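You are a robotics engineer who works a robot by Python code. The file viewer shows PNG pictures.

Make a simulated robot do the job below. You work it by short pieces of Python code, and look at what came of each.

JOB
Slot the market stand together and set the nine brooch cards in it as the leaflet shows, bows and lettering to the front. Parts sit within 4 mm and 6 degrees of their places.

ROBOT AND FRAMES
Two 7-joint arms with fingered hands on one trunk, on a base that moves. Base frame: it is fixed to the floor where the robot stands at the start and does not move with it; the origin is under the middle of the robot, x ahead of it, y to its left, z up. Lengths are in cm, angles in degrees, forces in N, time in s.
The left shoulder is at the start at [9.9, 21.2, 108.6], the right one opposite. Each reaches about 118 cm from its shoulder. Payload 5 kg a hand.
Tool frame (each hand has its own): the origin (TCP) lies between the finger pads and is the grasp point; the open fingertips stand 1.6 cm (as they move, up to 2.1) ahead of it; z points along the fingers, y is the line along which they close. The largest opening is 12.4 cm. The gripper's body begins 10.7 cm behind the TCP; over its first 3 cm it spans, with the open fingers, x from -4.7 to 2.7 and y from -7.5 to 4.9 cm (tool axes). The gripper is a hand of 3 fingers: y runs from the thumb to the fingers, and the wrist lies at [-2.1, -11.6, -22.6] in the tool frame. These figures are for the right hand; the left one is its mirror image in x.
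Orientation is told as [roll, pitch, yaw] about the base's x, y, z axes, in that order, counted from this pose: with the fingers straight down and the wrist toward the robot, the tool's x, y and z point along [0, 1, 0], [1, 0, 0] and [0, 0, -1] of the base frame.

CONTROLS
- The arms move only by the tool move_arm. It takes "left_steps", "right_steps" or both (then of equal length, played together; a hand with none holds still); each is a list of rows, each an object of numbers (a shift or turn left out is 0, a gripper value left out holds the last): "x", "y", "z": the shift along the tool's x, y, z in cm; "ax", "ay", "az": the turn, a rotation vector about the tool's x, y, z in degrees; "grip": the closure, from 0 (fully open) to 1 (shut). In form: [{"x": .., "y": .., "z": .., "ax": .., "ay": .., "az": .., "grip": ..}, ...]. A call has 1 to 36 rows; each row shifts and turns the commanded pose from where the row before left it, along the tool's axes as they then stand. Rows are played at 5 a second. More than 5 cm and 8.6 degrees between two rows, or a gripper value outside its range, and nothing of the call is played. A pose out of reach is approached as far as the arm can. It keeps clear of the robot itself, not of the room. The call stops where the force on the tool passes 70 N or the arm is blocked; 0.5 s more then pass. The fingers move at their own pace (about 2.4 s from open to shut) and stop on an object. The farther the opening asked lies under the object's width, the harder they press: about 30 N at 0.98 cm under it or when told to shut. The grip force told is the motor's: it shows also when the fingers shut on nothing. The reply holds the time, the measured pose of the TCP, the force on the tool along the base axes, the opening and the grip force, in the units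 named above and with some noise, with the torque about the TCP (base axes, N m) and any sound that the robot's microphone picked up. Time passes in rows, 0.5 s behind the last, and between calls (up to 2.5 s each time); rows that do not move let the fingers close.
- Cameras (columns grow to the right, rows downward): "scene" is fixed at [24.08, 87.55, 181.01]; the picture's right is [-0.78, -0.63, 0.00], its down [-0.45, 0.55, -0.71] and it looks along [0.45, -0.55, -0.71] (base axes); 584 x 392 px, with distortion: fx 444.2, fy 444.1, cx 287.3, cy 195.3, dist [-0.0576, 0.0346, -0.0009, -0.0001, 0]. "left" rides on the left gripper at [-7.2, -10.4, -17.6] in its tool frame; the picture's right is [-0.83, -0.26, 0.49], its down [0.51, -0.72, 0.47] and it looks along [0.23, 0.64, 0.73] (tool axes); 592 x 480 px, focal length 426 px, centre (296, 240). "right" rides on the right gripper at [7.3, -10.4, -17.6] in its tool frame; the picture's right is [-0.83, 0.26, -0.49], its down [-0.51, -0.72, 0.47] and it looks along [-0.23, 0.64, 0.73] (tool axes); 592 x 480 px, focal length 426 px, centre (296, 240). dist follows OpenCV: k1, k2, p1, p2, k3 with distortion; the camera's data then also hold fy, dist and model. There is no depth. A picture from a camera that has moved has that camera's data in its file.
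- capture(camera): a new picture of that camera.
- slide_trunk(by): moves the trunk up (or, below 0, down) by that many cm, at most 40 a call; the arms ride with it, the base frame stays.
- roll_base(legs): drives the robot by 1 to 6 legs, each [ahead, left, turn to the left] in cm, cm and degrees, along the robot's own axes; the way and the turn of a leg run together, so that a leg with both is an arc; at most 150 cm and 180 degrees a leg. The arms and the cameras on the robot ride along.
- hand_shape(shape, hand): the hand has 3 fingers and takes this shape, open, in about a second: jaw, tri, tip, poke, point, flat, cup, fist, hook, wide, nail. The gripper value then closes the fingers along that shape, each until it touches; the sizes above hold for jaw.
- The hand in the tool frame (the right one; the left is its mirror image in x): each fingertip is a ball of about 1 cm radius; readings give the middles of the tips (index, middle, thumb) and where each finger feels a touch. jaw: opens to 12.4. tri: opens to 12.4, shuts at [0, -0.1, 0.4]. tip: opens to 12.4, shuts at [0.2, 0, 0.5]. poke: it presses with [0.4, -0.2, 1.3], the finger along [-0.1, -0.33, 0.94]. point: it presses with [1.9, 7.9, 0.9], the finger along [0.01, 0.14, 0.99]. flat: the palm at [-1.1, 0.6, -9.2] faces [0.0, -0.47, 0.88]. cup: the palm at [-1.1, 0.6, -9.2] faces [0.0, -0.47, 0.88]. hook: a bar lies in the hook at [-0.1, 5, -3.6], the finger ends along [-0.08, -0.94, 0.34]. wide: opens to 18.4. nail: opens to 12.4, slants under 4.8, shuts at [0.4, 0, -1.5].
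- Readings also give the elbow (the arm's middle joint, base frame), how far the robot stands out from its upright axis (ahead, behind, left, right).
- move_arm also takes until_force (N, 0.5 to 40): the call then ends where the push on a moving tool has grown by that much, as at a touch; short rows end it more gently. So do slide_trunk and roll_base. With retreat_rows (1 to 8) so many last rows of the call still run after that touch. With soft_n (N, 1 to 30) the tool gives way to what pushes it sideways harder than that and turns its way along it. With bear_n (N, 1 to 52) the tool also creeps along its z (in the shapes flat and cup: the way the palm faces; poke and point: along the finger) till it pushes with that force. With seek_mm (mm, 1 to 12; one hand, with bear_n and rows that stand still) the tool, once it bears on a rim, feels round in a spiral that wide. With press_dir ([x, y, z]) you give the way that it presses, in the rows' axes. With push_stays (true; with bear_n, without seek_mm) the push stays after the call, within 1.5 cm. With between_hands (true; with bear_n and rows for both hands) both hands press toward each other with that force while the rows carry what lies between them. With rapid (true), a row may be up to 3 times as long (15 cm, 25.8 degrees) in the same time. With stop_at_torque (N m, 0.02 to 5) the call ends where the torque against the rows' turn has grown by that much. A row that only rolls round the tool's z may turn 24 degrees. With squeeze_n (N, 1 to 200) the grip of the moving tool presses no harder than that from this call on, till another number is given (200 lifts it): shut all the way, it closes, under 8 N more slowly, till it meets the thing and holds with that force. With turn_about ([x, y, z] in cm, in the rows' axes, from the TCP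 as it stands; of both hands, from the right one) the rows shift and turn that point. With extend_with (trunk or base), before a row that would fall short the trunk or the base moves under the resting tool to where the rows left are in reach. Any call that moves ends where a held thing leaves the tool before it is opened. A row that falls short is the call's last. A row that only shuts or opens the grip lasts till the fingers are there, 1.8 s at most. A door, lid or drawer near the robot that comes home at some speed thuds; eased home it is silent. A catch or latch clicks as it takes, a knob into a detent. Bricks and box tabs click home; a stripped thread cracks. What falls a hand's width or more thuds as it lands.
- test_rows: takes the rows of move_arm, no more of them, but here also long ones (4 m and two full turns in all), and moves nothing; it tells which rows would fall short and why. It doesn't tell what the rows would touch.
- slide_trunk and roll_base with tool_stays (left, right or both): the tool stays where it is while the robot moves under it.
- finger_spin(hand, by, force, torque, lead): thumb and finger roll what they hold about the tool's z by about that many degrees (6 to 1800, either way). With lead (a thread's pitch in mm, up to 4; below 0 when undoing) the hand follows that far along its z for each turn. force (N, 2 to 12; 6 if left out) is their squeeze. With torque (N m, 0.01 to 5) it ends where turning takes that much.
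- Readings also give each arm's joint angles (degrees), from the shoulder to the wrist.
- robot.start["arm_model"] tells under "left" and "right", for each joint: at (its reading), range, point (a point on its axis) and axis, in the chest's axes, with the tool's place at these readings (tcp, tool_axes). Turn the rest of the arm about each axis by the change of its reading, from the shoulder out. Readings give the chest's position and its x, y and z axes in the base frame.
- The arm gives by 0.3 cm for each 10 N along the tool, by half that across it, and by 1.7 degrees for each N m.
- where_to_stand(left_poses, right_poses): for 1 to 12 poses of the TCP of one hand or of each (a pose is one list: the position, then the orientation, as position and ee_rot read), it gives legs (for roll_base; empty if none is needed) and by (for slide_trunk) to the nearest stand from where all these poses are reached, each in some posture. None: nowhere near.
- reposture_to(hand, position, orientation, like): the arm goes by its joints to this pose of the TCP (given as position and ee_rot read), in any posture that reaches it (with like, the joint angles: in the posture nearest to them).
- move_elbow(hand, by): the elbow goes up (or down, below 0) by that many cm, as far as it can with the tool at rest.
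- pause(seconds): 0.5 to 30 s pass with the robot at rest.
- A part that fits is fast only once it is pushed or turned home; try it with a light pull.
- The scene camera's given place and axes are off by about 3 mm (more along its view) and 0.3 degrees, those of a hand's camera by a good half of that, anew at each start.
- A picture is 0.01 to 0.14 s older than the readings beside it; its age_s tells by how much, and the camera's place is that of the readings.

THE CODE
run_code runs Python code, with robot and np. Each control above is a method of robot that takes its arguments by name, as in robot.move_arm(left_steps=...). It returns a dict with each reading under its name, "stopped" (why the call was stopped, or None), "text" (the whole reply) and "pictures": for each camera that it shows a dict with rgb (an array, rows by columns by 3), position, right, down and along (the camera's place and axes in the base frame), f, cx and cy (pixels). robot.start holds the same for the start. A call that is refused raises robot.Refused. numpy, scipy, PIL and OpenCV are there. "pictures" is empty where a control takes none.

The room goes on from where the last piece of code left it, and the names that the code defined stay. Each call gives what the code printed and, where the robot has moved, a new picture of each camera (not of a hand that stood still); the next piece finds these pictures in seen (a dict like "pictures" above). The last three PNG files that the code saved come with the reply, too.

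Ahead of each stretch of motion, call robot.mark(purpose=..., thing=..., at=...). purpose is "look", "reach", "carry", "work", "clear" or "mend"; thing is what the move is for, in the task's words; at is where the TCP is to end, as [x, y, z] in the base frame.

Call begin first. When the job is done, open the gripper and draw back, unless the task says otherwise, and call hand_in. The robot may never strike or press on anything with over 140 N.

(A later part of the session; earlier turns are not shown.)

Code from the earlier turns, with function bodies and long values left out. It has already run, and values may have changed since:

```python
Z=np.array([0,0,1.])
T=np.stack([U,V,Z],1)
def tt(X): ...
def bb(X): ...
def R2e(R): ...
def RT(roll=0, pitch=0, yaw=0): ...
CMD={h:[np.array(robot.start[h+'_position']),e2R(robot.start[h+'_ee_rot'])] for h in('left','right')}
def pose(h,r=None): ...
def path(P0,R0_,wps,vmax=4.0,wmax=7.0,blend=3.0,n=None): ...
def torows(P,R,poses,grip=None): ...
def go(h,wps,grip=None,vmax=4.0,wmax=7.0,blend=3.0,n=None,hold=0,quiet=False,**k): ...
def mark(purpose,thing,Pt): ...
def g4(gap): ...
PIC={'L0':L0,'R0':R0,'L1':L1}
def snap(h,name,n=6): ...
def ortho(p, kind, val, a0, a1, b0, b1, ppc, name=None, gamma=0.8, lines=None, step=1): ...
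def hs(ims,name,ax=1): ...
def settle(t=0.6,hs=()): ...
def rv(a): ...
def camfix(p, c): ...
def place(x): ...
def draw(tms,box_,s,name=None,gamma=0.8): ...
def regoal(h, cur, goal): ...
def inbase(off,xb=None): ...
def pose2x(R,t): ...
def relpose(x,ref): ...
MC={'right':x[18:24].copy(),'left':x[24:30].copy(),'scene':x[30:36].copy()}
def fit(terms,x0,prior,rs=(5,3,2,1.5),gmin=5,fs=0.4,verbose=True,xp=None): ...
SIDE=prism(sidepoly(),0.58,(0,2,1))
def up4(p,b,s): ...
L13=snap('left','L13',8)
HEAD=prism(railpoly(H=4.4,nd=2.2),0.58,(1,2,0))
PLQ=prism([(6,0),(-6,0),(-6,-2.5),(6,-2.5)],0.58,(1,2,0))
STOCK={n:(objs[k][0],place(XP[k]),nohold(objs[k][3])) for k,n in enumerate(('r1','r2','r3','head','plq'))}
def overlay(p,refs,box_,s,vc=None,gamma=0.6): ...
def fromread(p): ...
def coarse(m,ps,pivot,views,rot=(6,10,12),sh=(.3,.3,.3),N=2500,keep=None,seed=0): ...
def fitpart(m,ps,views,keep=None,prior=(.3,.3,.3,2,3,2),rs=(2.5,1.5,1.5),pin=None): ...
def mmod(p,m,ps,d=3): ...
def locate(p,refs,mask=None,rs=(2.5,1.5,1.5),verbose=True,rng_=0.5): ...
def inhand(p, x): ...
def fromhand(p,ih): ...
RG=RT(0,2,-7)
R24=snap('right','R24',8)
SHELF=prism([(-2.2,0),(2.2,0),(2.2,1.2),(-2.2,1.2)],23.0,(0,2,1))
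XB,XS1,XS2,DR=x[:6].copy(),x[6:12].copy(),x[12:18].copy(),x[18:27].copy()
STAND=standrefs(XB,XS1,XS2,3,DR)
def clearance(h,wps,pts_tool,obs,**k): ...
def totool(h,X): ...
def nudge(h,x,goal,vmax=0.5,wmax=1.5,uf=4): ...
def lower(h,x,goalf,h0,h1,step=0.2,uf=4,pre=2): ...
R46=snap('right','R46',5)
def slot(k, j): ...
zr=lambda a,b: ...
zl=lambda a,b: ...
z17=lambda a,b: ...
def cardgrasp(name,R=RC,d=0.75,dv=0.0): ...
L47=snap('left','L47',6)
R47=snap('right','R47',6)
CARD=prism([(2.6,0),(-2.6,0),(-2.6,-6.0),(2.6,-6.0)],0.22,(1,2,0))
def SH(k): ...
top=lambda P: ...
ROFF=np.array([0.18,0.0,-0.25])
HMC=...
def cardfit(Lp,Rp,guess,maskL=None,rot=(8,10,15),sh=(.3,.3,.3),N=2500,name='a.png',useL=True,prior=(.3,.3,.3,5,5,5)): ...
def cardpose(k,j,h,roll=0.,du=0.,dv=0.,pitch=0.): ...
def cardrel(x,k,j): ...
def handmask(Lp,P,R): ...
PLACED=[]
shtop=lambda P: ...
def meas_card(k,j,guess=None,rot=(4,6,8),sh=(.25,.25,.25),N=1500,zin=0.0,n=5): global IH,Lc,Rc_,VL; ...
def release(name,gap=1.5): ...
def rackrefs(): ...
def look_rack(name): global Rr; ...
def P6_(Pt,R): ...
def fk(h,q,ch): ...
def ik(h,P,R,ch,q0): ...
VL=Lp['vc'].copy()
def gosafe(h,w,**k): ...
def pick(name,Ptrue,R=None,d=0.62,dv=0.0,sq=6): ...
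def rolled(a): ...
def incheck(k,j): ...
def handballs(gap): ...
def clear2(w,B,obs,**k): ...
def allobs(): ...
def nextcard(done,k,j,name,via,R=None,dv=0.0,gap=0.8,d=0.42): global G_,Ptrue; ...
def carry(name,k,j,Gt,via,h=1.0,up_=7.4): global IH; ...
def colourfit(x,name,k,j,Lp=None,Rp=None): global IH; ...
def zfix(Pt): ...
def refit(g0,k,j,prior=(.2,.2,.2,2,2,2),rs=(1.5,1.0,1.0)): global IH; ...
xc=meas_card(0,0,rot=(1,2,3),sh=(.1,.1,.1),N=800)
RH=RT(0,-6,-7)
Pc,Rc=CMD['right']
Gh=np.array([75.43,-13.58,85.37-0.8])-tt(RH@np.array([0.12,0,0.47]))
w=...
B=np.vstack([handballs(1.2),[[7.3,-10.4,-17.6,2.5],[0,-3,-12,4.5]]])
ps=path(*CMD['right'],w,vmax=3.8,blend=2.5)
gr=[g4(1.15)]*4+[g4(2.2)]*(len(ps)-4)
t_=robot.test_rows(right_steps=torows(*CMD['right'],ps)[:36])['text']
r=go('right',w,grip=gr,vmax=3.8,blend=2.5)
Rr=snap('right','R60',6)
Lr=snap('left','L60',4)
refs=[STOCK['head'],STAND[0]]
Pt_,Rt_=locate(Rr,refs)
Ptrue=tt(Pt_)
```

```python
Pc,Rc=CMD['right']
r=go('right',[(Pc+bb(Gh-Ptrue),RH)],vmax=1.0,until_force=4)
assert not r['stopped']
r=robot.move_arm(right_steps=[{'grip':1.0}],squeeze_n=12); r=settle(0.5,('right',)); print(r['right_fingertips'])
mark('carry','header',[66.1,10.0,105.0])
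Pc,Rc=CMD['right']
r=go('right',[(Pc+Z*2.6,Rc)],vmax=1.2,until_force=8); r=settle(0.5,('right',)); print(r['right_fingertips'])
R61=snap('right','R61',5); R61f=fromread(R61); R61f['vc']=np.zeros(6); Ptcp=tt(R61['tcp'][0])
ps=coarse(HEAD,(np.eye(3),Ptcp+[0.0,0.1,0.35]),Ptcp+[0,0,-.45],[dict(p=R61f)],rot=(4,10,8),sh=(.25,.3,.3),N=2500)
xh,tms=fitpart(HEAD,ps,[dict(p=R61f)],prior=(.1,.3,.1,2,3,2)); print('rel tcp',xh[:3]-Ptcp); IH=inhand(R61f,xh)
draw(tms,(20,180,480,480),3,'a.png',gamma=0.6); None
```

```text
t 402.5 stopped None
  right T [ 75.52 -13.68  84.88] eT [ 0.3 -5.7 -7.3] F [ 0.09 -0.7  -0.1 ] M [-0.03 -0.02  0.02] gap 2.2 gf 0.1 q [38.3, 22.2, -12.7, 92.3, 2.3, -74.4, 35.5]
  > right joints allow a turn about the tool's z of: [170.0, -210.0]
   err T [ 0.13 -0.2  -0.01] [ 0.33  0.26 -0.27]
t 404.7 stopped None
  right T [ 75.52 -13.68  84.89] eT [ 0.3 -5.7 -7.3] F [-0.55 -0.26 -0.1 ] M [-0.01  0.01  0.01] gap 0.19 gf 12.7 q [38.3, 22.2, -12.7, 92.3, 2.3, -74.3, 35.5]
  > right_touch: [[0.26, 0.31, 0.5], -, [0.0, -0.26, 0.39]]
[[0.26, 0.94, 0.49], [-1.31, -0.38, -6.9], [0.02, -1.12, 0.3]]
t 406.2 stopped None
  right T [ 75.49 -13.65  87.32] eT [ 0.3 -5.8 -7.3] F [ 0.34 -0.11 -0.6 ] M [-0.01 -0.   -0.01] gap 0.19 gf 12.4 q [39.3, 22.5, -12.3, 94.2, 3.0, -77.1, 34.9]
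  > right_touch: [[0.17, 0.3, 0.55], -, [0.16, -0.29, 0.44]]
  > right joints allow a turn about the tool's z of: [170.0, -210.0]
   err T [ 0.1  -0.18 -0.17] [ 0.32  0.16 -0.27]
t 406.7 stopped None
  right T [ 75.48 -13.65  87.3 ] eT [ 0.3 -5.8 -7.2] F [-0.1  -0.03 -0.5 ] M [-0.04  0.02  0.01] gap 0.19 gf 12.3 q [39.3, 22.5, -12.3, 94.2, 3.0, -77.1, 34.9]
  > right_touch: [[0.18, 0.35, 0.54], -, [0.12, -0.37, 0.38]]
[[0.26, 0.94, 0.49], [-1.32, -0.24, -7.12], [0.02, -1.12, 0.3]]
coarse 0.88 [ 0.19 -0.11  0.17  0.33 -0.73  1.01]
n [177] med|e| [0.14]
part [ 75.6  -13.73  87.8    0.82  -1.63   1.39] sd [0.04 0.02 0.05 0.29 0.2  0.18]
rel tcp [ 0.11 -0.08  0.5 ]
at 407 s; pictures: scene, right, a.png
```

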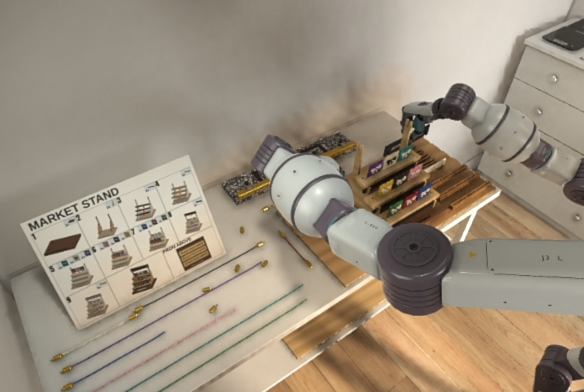

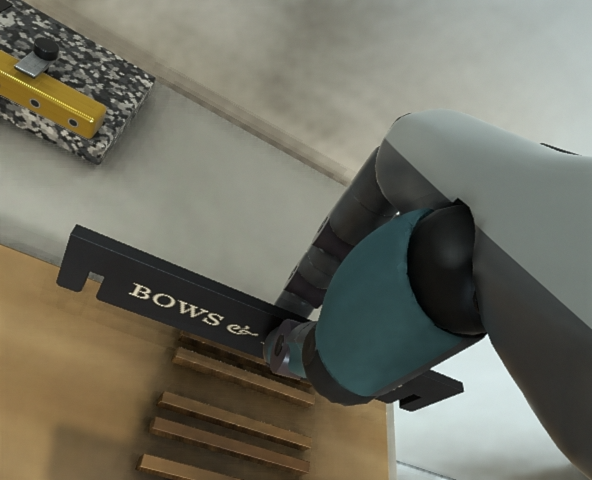

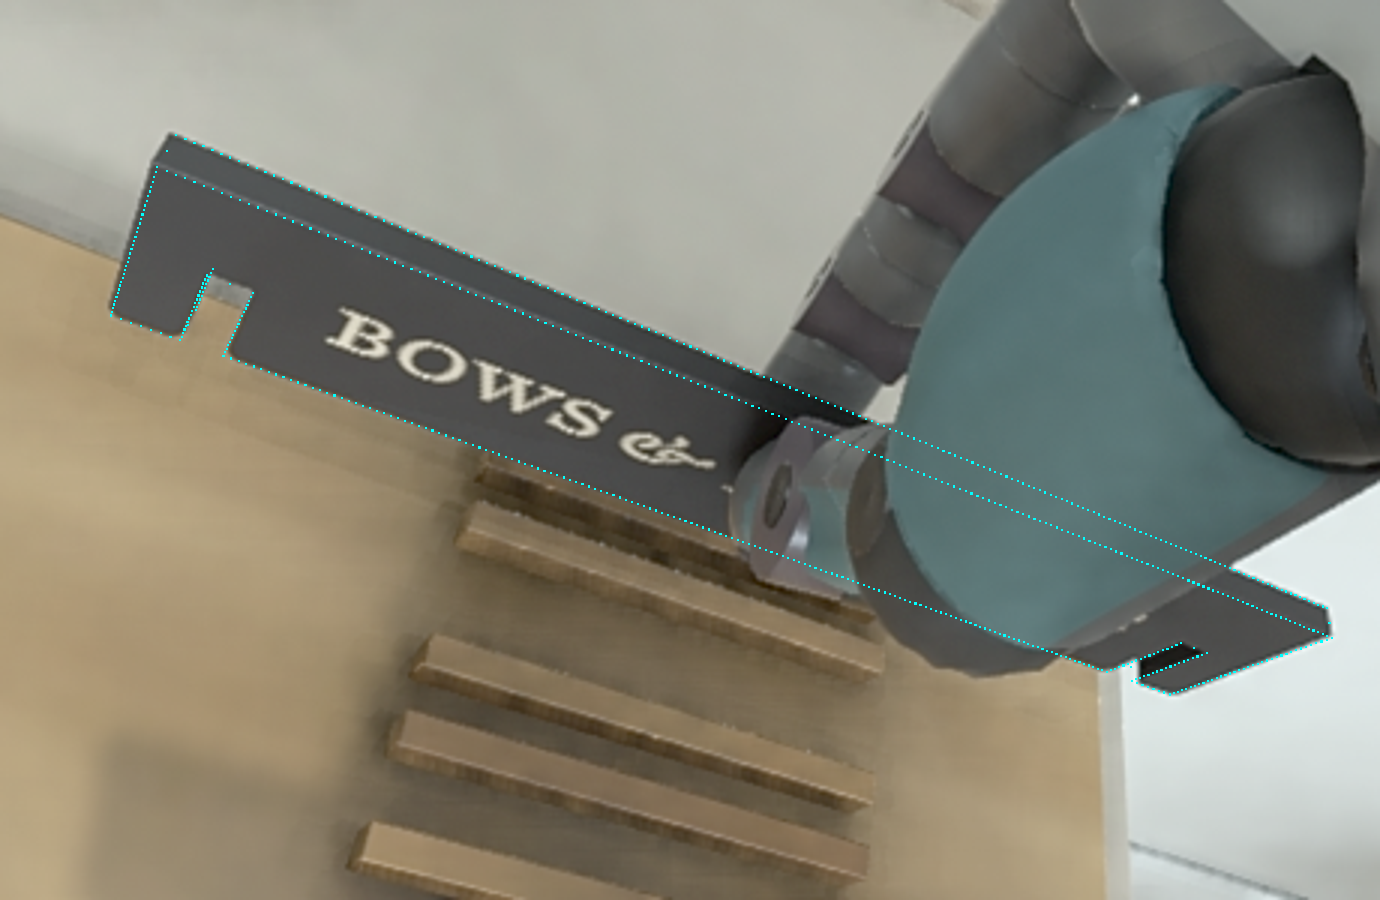

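```python
def headseat(h,du=0,dv=0):
    a=[place(x)[1]+place(x)[0]@np.array([16.085,0,22.5]) for x in (XS1,XS2)]; d=a[1]-a[0]
    R=rv([0,0,-np.degrees(np.arctan2(d[0],d[1]))]); return R,(a[0]+a[1])/2+[du,dv,h]
print(headseat(0),[place(x)[1]+place(x)[0]@np.array([16.085,0,22.5]) for x in (XS1,XS2)])
P,R=pose('right'); Pc,Rc=CMD['right']
Ph,Rh=regoal('right',place(xh),headseat(5.5)); Ph=Ph+bb([0.2,0,-0.1]); print(tt(Ph),R2e(T.T@Rh))
w=[(bb([75,-12.5,100]),Rc),(bb([72.5,-4,110.5]),Rh),(bb([68.5,9.5,111.5]),Rh),(Ph+Z*0.7,Rh),(Ph,Rh)]
gh=np.array([[0,b,c] for b in np.linspace(-10.9,10.9,45) for c in (0,-2.2,-4.4)]); Rs,ts=place(xh); pt=totool('right',gh@Rs.T+ts)
B=np.vstack([np.c_[pt,np.full(len(pt),0.3)],handballs(0.2),[[7.3,-10.4,-17.6,2.5],[0,-3,-12,4.5]]])
print(clear2(w,B,allobs(),vmax=3.0,blend=4))
r=gosafe('right',w,vmax=3.0,blend=4); r=settle(0.6,('right',)); print(r['right_fingertips'])
L62=snap('left','L62',5); R62=snap('right','R62',5)
hs([up4(L62,(0,0,300,240),2.6),up4(R62,(0,150,592,480),1.9)],'a.png')
```

```text
(array([[ 1.,  0.,  0.],
       [-0.,  1., -0.],
       [-0.,  0.,  1.]]), array([ 66.17,   9.99, 105.29])) [array([ 66.14,   0.53, 105.3 ]), array([ 66.2 ,  19.44, 105.28])]
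[ 66.24  10.06 110.19] [-0.74 -4.3  -8.65]
[2.5 2.5 3.  4.8 7.  6.8 6.4 5.9 5.5 4.9 4.5 3.8 3.2 2.7 2.1 1.6 1. ]
t 410.6 stopped None
  right T [ 66.39   9.8  110.46] eT [-0.8 -4.3 -8.8] F [ 0.36  0.2  -0.6 ] M [-0.01  0.03 -0.05] gap 0.18 gf 12.4 q [63.9, 13.6, -34.8, 102.9, 3.2, -112.5, 51.7]
  > right_touch: [[0.19, 0.28, 0.47], -, [0.19, -0.31, 0.35]]
  > right joints allow a turn about the tool's z of: [0.0, -240.0]
   err T [ 0.15 -0.25  0.27] [-0.06  0.01 -0.15]
t 411.2 stopped None
  right T [ 66.33   9.83 110.45] eT [-0.8 -4.2 -8.8] F [ 0.23 -0.45 -0.9 ] M [ 0.    0.02 -0.01] gap 0.18 gf 12.2 q [63.9, 13.6, -34.8, 102.9, 3.2, -112.5, 51.6]
  > right_touch: [[0.25, 0.29, 0.46], -, [0.2, -0.33, 0.46]]
[[0.26, 0.94, 0.49], [-1.32, -0.24, -7.12], [0.02, -1.12, 0.3]]
at 411 s; pictures: scene, right, a.png
```

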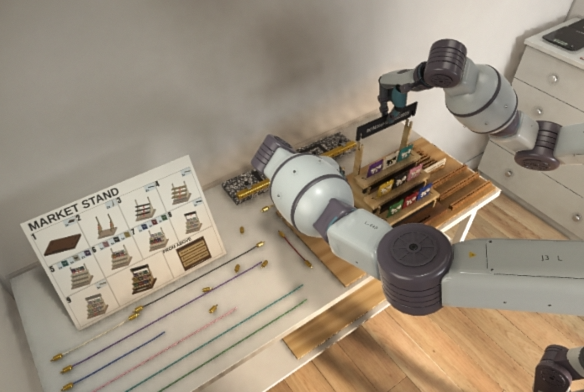

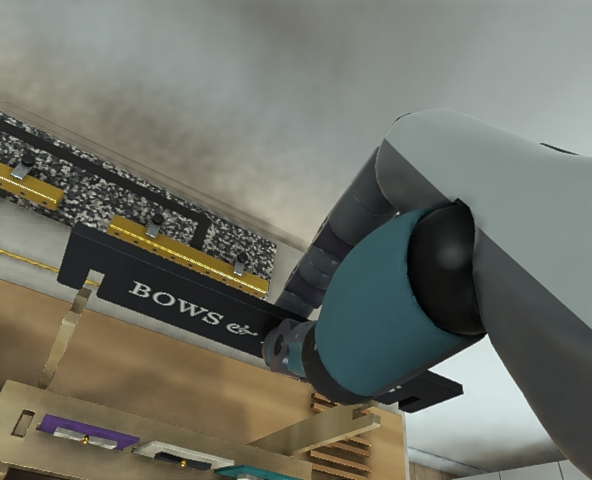

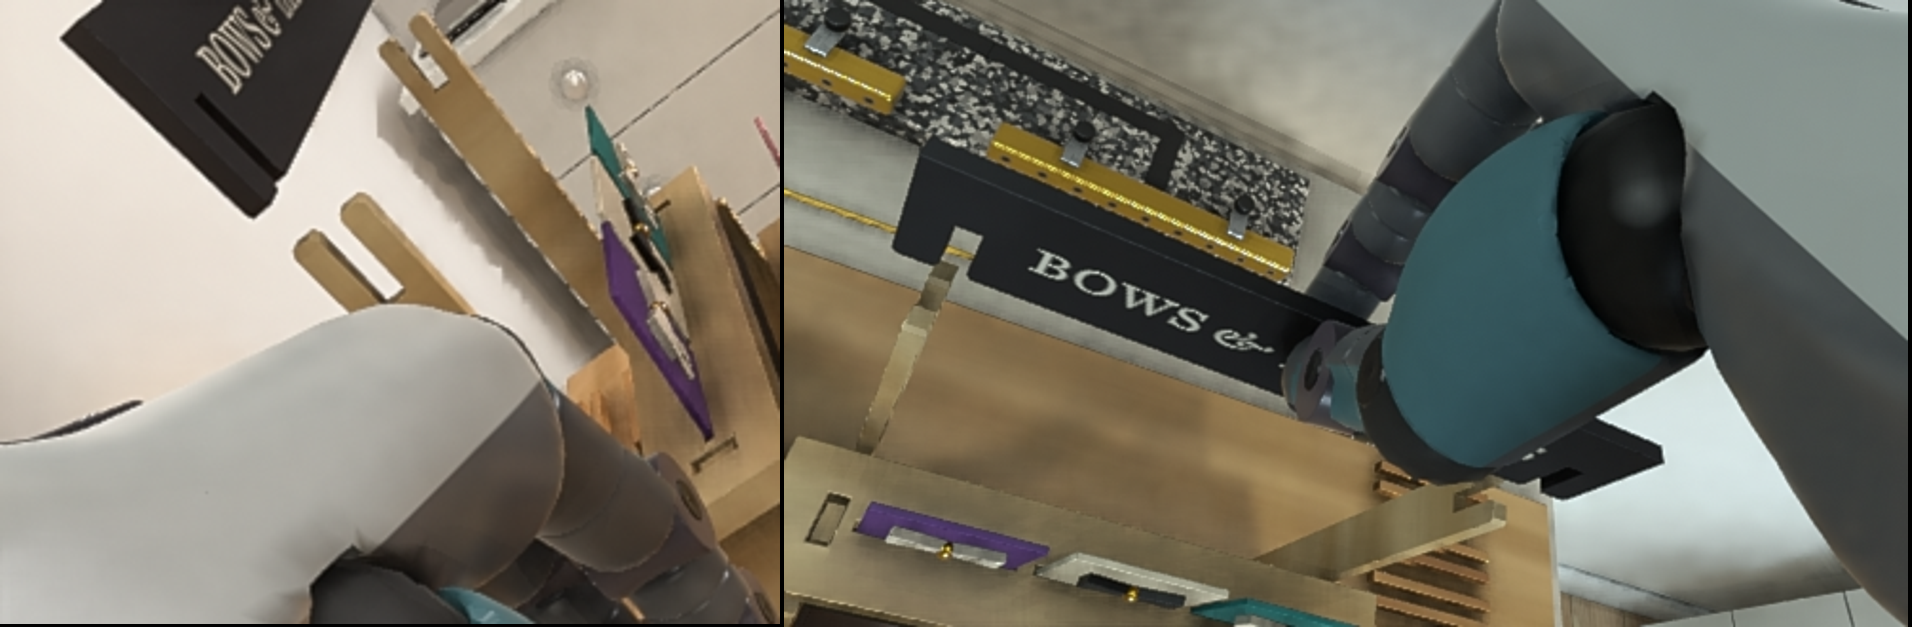

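```python
post=lambda P:(P[:,2]>12.6)&(P[:,0]>14.9)
def meas_head(Lp,Rp,zin=0.0,rot=(3,4,4),sh=(.3,.3,.3)):
    global IH,XS1,XS2
    Lp['hm']=L13['hm']; Rp['hm']=HMC; Lp['vc']=VL.copy(); Rp.pop('vc',None)
    g0=fromhand(Rp,IH); cm=lambda p:np.max([mmod(p,CARD,ps,5) for ps in PLACED],0)
    refs=[(SIDE,place(XS1),post),(SIDE,place(XS2),post),(SHELF,SH(2),shtop)]
    locate(Rp,refs,mask=mmod(Rp,HEAD,g0,6)|cm(Rp),rng_=0.4); g0=fromhand(Rp,IH)
    mL=mmod(Lp,HEAD,g0,4)|cm(Lp)|handmask(Lp,*Rp['tcp'])
    vs=[dict(p=Rp,sil=True),dict(p=Lp,sil=True)]
    g1=coarse(HEAD,g0,g0[1]+[0,0,-.8],vs,rot=rot,sh=sh,N=1500)
    for p in(Lp,Rp): p['sq']=True; p.pop('g0.7',None)
    terms=[]
    for i,p in enumerate((Rp,Lp)):
        cam=lambda x,i=i,h=p['hand']:MC[h]+x[6+6*i:12+6*i]; mk=(mmod(Rp,HEAD,g1,3)|cm(Rp)) if i==0 else (mmod(Lp,HEAD,g1,3)|cm(Lp)|handmask(Lp,*Rp['tcp']))
        pm=np.max([mmod(p,SIDE,place(x_),3) for x_ in(XS1,XS2)],0) if zin else None
        terms.append(dict(p=p,m=HEAD,pose=lambda x:place(x[:6]),cam=cam,sil=True,mask=pm))
        terms.append(dict(p=p,m=SIDE,pose=lambda x:place(x[18:24]),cam=cam,keep=post,mask=mk,ds=0.12))
        terms.append(dict(p=p,m=SIDE,pose=lambda x:place(x[24:30]),cam=cam,keep=post,mask=mk,ds=0.12))
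        terms.append(dict(p=p,m=SHELF,pose=lambda x:SH(2),cam=cam,keep=shtop,mask=mk,w=0.6))
        if i==1:
            for k_ in(0,1): terms.append(dict(p=p,m=SHELF,pose=lambda x,k_=k_:SH(k_),cam=cam,keep=shtop,mask=mk,w=0.5))
    x0=np.r_[pose2x(*g1),Rp['vc'],VL,XS1,XS2]
    x,sd=fit(terms,x0,[.3,.3,.3,3,3,3]+[.15]*6+[.08]*6+[.03,.03,.03,.25,.1,.1]*2,rs=(2,1.5,1.2))
    Rp['vc'],Lp['vc']=x[6:12],x[12:18]; XS1,XS2=x[18:24].copy(),x[24:30].copy(); xh=x[:6]; IH=inhand(Rp,xh)
    R,t=place(xh)
    for s,xs_,nm in((-1,XS1,'R'),(1,XS2,'L')):
        Rs_,ts_=place(xs_); print(nm,'notch mouth rel fork top',Rs_.T@(t+R@np.array([0,s*9.5,-4.4])-ts_)-[16.085,0,22.47],'notch root',Rs_.T@(t+R@np.array([0,s*9.5,-2.2])-ts_)-[16.085,0,20.3])
    print('rot',relpose(xh,headseat(0))[1],'sd',sd[:6].round(2))
    rf=[(HEAD,(R,t),None),(SIDE,place(XS1),None),(SIDE,place(XS2),None)]
    hs([overlay(Lp,rf,(10,0,230,150),3.4,Lp['vc'],0.7),overlay(Rp,rf,(30,205,150,355),3.4,Rp['vc'],0.6),overlay(Rp,rf,(330,340,480,460),4.2,Rp['vc'],0.6)],'a.png')
    return xh
xh=meas_head(L62,R62)
```

```text
n [124, 88, 106] med|e| [0.16, 0.67, 0.32]
score 0.74 vc [ 0.19  0.17  0.07 -0.05 -0.17 -0.15] true [ 66.29   9.8  110.47] [-0.76 -3.97 -8.64] true-reading [-0.04 -0.03  0.02]
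coarse 0.99 [ 0.07  0.08 -0.06 -0.72  0.37 -0.86]
n [155, 269, 199, 105, 99, 298, 109, 104, 211, 207] med|e| [0.17, 0.17, 0.45, 0.43, 0.08, 0.56, 0.21, 0.23, 0.3, 0.21]
R notch mouth rel fork top [ 0.08 -0.19  1.3 ] notch root [ 0.11 -0.16  5.67]
L notch mouth rel fork top [ 0.45 -0.13  1.13] notch root [ 0.48 -0.1   5.5 ]
rot [-0.72  0.75 -1.14] sd [0.03 0.03 0.02 0.09 0.17 0.08]
at 411 s; pictures: a.png
```

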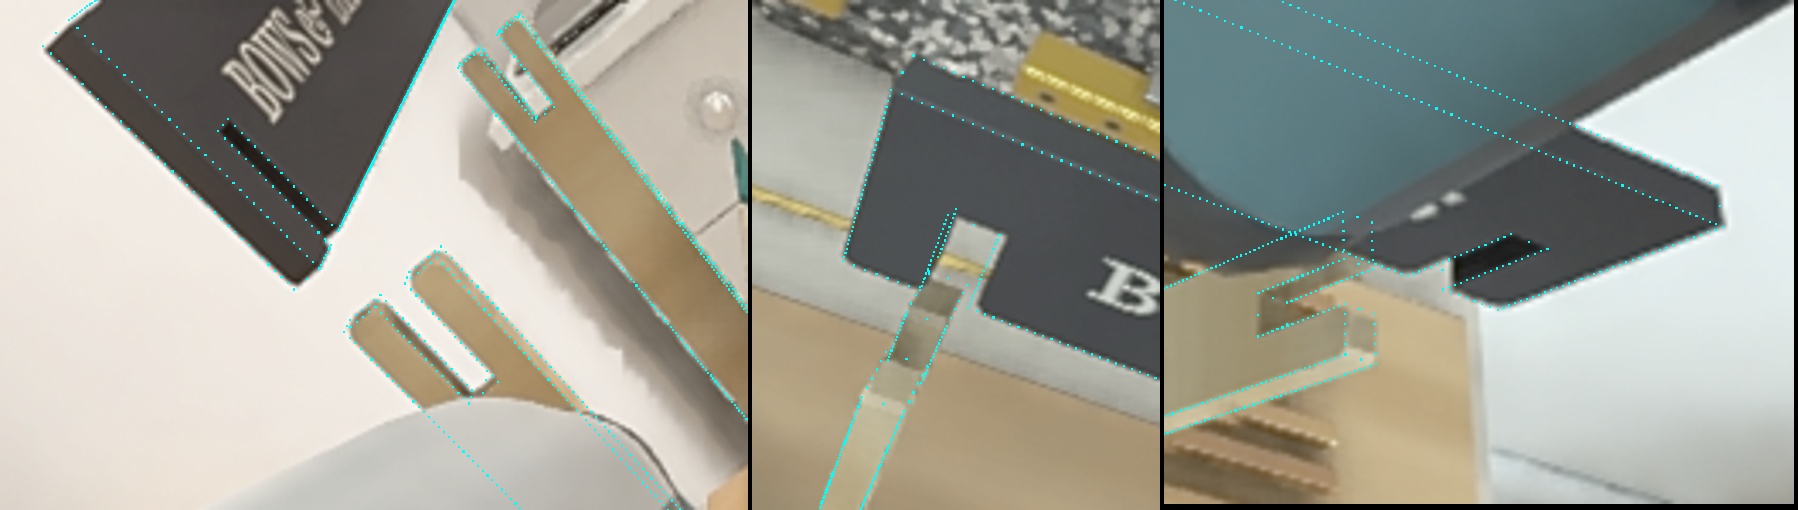

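```python
r=nudge('right',xh,headseat(4.7),vmax=0.35,wmax=1.0,uf=3)
L63=snap('left','L63',5); R63=snap('right','R63',5); xh=meas_head(L63,R63,rot=(1.5,2,2),sh=(.15,.15,.15))
```

```text
t 412.6 stopped None
  right T [ 65.96   9.97 109.39] eT [ 0.1 -4.7 -8. ] F [ 0.01 -0.41 -0.7 ] M [-0.01  0.02  0.  ] gap 0.18 gf 12.0 q [62.3, 14.0, -34.7, 104.0, 3.2, -110.8, 51.8]
  > right_touch: [[0.22, 0.26, 0.5], -, [0.14, -0.34, 0.42]]
  > right joints allow a turn about the tool's z of: [10.0, -240.0]
   err T [ 0.04 -0.2   0.08] [ 0.05  0.24 -0.42]
n [105, 89, 112] med|e| [0.15, 0.27, 0.37]
score 0.7 vc [ 0.25  0.29 -0.    0.05 -0.21 -0.26] true [ 65.86   9.91 109.56] [ 0.27 -4.45 -7.59] true-reading [-0.11 -0.06  0.16]
coarse 0.98 [ 0.07 -0.03 -0.07 -0.22  0.92  0.08]
n [155, 230, 181, 111, 123, 255, 88, 117, 210, 207] med|e| [0.14, 0.14, 0.2, 0.35, 0.13, 0.56, 0.21, 0.21, 0.32, 0.2]
R notch mouth rel fork top [-0.09 -0.03  0.16] notch root [-0.08 -0.02  4.53]
L notch mouth rel fork top [-0.05  0.03  0.25] notch root [-0.04  0.03  4.62]
rot [-0.    0.18 -0.13] sd [0.03 0.03 0.03 0.09 0.18 0.08]
at 413 s; pictures: scene, right, a.png
```

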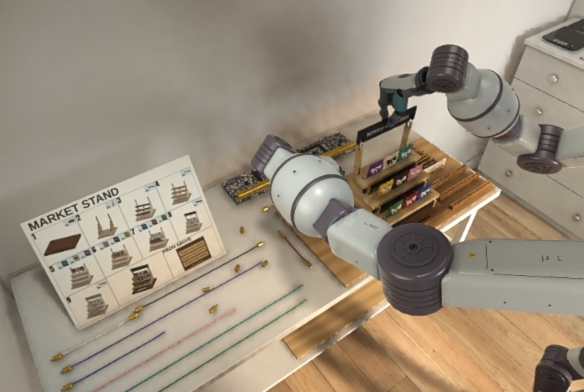

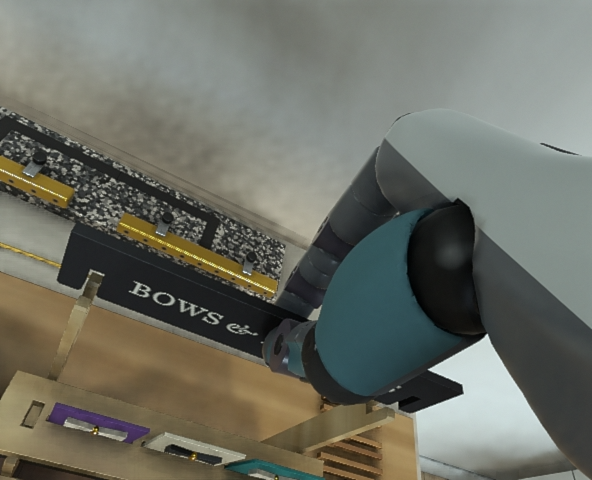

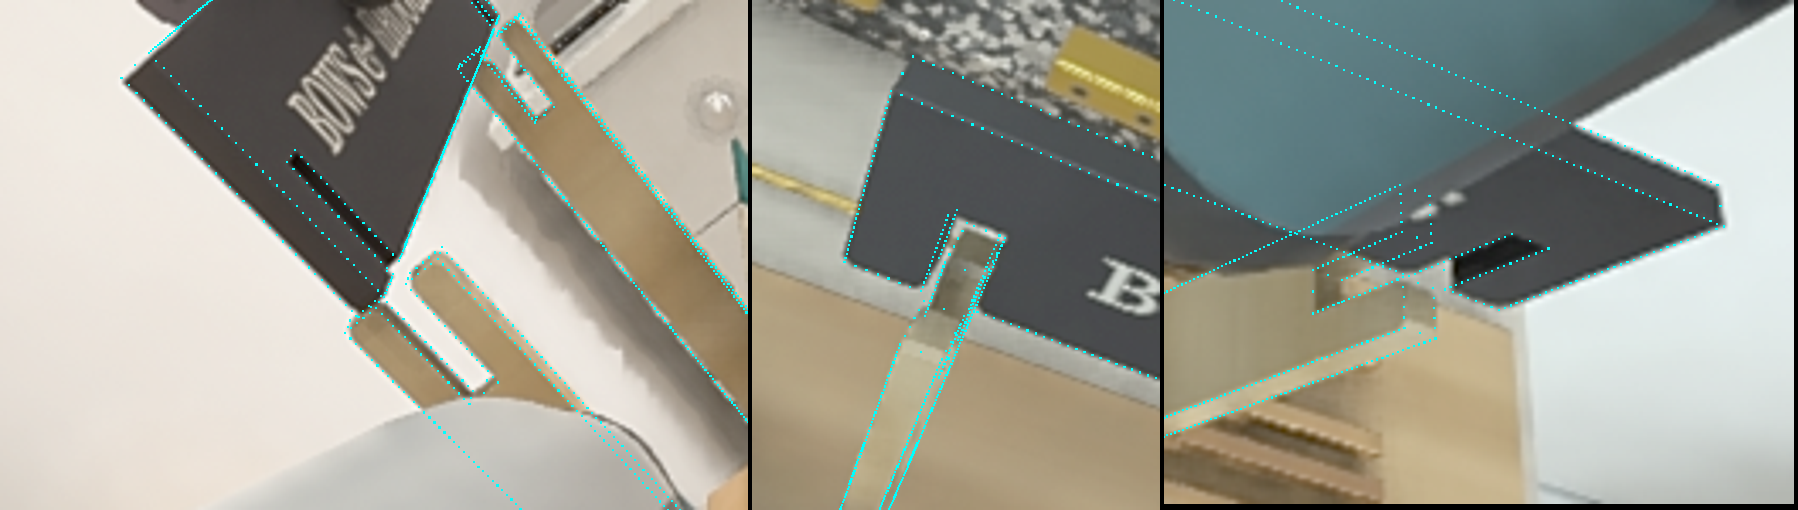

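```python
r=lower('right',xh,headseat,4.45,-0.2,step=0.25,uf=4,pre=1)
L64=snap('left','L64',5); R64=snap('right','R64',5)
hs([up4(L64,(10,0,230,150),3.4),up4(R64,(30,205,150,355),3.4),up4(R64,(330,340,480,460),4.2)],'b.png')
```

```text
t 416.1 stopped stopped in row 13 (right hand): the force on the tool changed by as much as was asked; the commanded pose now lies on the row's line, as far along as the tool got
  right T [ 66.13  10.12 106.83] eT [ 0.1 -4.8 -8. ] F [ 0.26  0.18 -0.3 ] M [0.01 0.02 0.01] gap 0.17 gf 11.9 q [60.4, 14.2, -35.1, 103.5, 2.2, -108.6, 52.4]
  > right_touch: [[0.19, 0.36, 0.5], -, [0.1, -0.33, 0.42]]
  > right joints allow a turn about the tool's z of: [10.0, -240.0]
  > stopped in row 13 (right hand): the force on the tool changed by as much as was asked; the commanded pose now lies on the row's line, as far along as the tool got
t 416.6 stopped None
  right T [ 66.09  10.09 106.86] eT [ 0.2 -4.8 -7.4] F [ 0.19  0.05 -0.4 ] M [ 0.02 -0.02 -0.01] gap 0.17 gf 12.0 q [60.4, 14.3, -35.0, 103.7, 2.5, -108.4, 52.0]
  > right_touch: [[0.25, 0.31, 0.54], -, [0.13, -0.27, 0.45]]
TCP - seated [0.06 0.13 2.04]
at 417 s; pictures: scene, right, b.png
```

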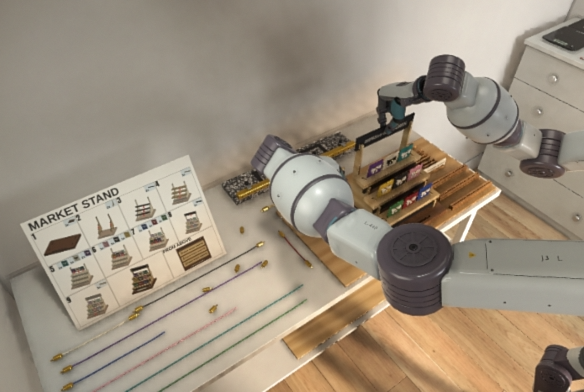

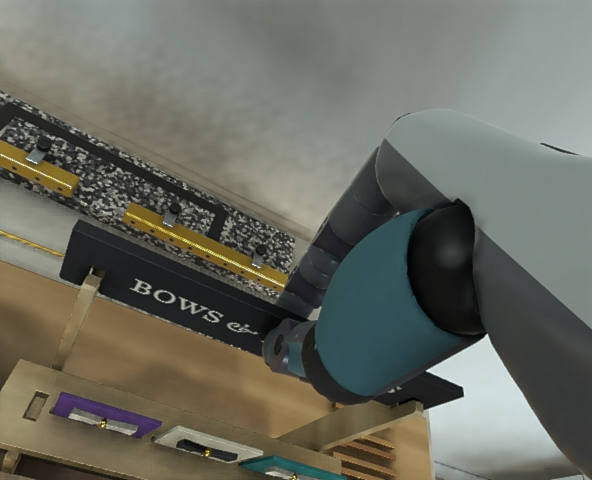

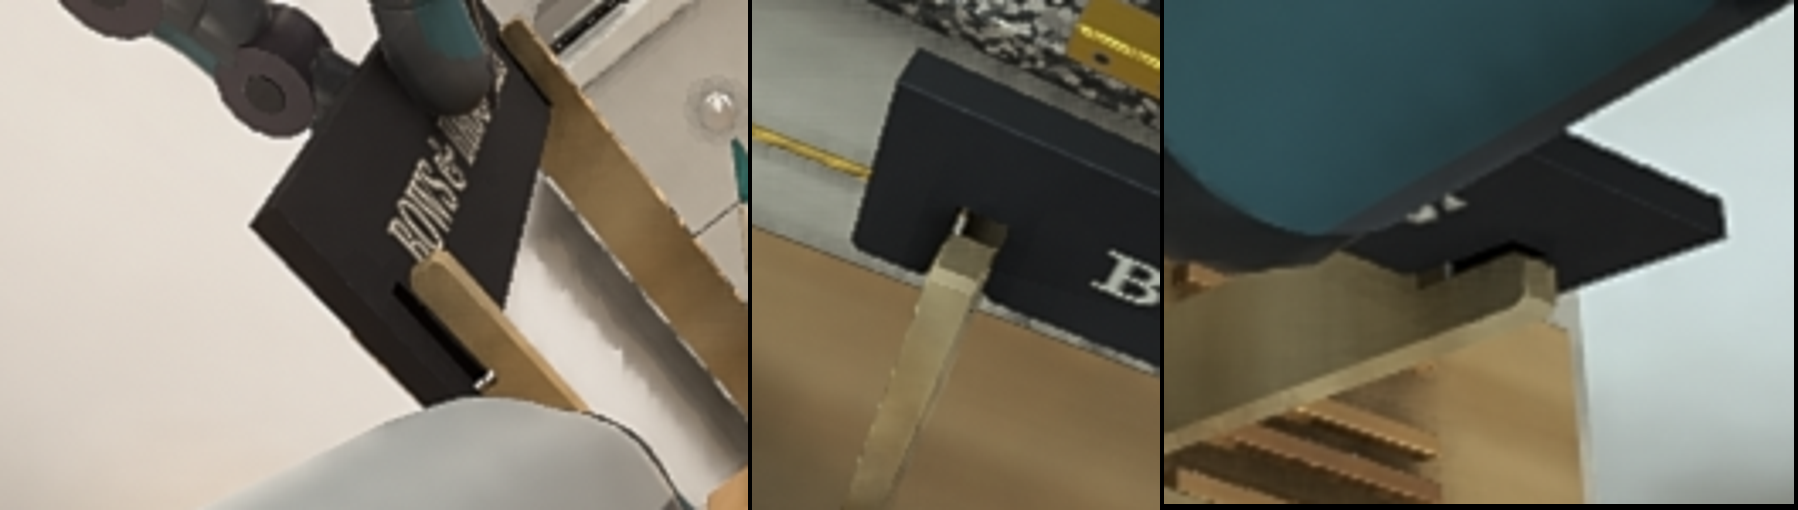

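```python
xh=meas_head(L64,R64,zin=1,rot=(1.5,2,2),sh=(.15,.15,.15))
```

```text
n [78, 53, 118] med|e| [0.13, 0.26, 0.32]
score 0.64 vc [ 0.11  0.14 -0.02  0.1  -0.22 -0.26] true [ 66.01   9.96 107.15] [ 0.29 -4.61 -7.12] true-reading [-0.08 -0.13  0.29]
coarse 0.93 [ 0.   -0.03 -0.01  0.17 -1.54 -0.6 ]
n [122, 167, 130, 119, 85, 179, 11, 119, 211, 207] med|e| [0.12, 0.13, 0.23, 0.33, 0.3, 0.47, 0.04, 0.29, 0.39, 0.2]
R notch mouth rel fork top [ 0.15  0.01 -2.26] notch root [0.09 0.01 2.11]
L notch mouth rel fork top [ 0.3   0.11 -2.16] notch root [0.24 0.11 2.21]
rot [ 0.1  -1.59 -0.46] sd [0.03 0.03 0.03 0.11 0.18 0.11]
at 417 s; pictures: a.png
```

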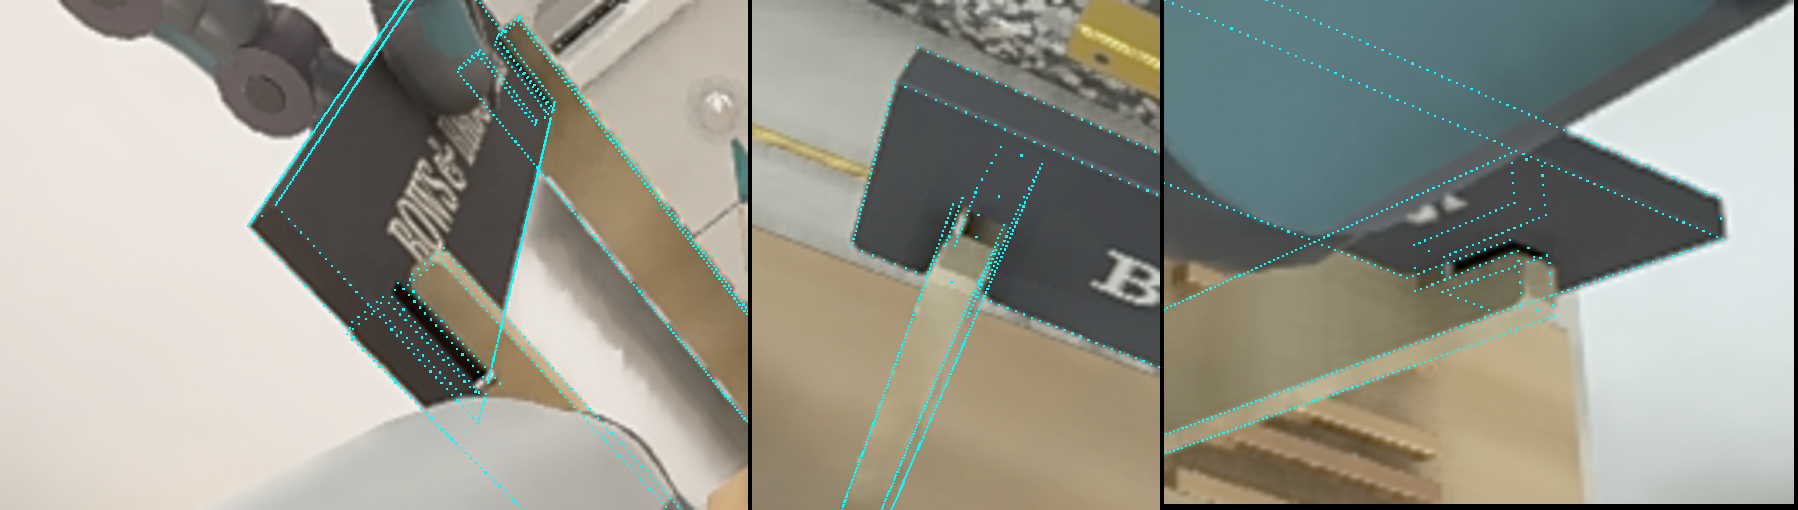

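```python
def hs2(h,du=0.,dv=0.):
    R,t=headseat(h,du,dv); return R@rv([0,-0.8,0]),t+[-0.03,0,0]
r=lower('right',xh,lambda h:hs2(h,du=-0.02,dv=-0.01),2.25,-0.2,step=0.2,uf=4,pre=3)
L65=snap('left','L65',5); R65=snap('right','R65',5)
hs([up4(L65,(10,0,230,150),3.4),up4(R65,(30,205,150,355),3.4),up4(R65,(330,340,480,460),4.2)],'b.png')
```

```text
t 420.7 stopped stopped in row 16 (right hand): the force on the tool changed by as much as was asked; the commanded pose now lies on the row's line, as far along as the tool got
  right T [ 65.98   9.95 104.94] eT [ 0.  -4.1 -7. ] F [0.65 0.28 1.2 ] M [0.01 0.01 0.02] gap 0.16 gf 12.1 q [58.7, 14.6, -35.1, 103.3, 2.4, -106.8, 52.0]
  > right_touch: [[0.22, 0.27, 0.48], -, [0.16, -0.32, 0.47]]
  > right joints allow a turn about the tool's z of: [60.0, -240.0]
  > stopped in row 16 (right hand): the force on the tool changed by as much as was asked; the commanded pose now lies on the row's line, as far along as the tool got
t 421.2 stopped None
  right T [ 65.98   9.94 104.92] eT [ 0.  -4.1 -7. ] F [0.29 0.08 2.1 ] M [-0.01 -0.02 -0.02] gap 0.23 gf 12.2 q [58.6, 14.6, -35.1, 103.3, 2.4, -106.8, 52.0]
  > right_touch: [[0.19, 0.29, 0.53], -, [0.17, -0.24, 0.44]]
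TCP - seated [ 0.05 -0.09  0.22]
at 421 s; pictures: scene, right, b.png
```

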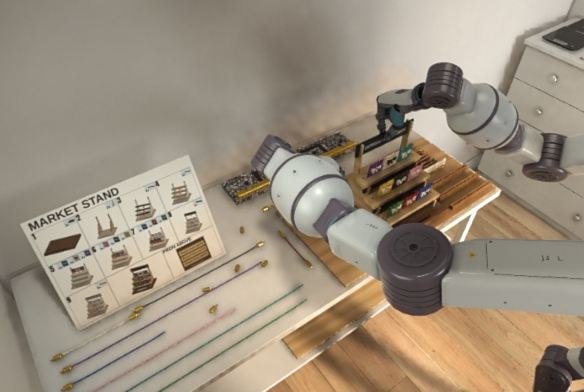

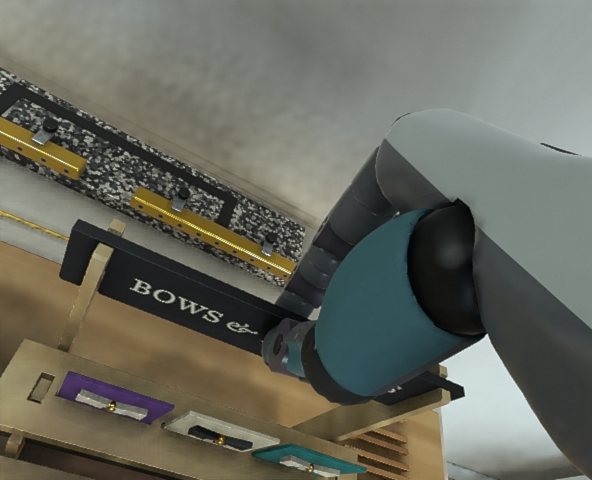

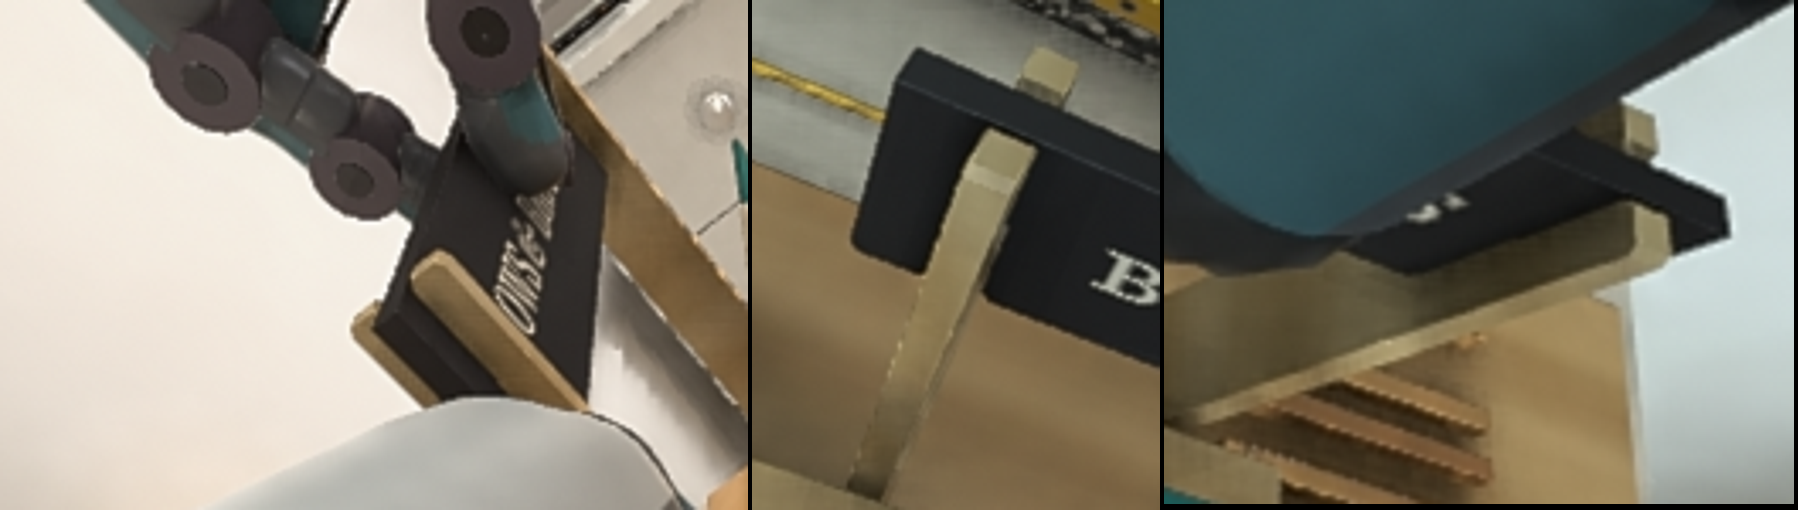

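```python
xh=meas_head(L65,R65,zin=1,rot=(1.5,2,2),sh=(.15,.15,.15))
# plaque size from the rack pictures
print([k_ for k_ in PIC if k_ in('Rr','R47','R48')], inbase([-4.55,0,0]))
c=camfix(R47,MC['right']+R47['vc']); im1=ortho(c,'u',62.4,-21,-6,80.5,85,70,step=0.5)
c=camfix(R46,MC['right']+R24['vc']); im2=ortho(c,'z',83.72,-21,-6,61,64.5,70,step=0.5)
c=camfix(L47,MC['left']+L47['vc']); im3=ortho(c,'z',82.79,2.5,17.5,46.5,50,70,step=0.5,gamma=0.55)
hs([im1,im2,im3],'b.png',ax=0)
```

```text
n [51, 53, 54] med|e| [0.22, 0.28, 0.43]
score 0.7 vc [ 0.07 -0.03 -0.11 -0.03  0.17 -0.01] true [ 65.94   9.91 105.15] [ 0.07 -4.2  -7.06] true-reading [-0.04 -0.02  0.23]
coarse 0.84 [ 0.12  0.12 -0.22 -0.95  0.8  -0.52]
n [104, 117, 127, 83, 73, 106, 4, 126, 211, 202] med|e| [0.1, 0.16, 0.2, 0.51, 0.17, 0.36, 0.34, 0.25, 0.29, 0.15]
R notch mouth rel fork top [-0.04 -0.05 -4.4 ] notch root [-0.06 -0.03 -0.03]
L notch mouth rel fork top [ 0.26  0.05 -4.51] notch root [ 0.24  0.08 -0.14]
rot [-0.51 -0.63 -0.91] sd [0.03 0.03 0.03 0.2  0.23 0.2 ]
['R47', 'R48', 'Rr'] (array([[ 1.,  0., -0.],
       [-0.,  1.,  0.],
       [ 0., -0.,  1.]]), array([48.31, 10.07, 82.79]))
at 421 s; pictures: a.png, b.png
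```

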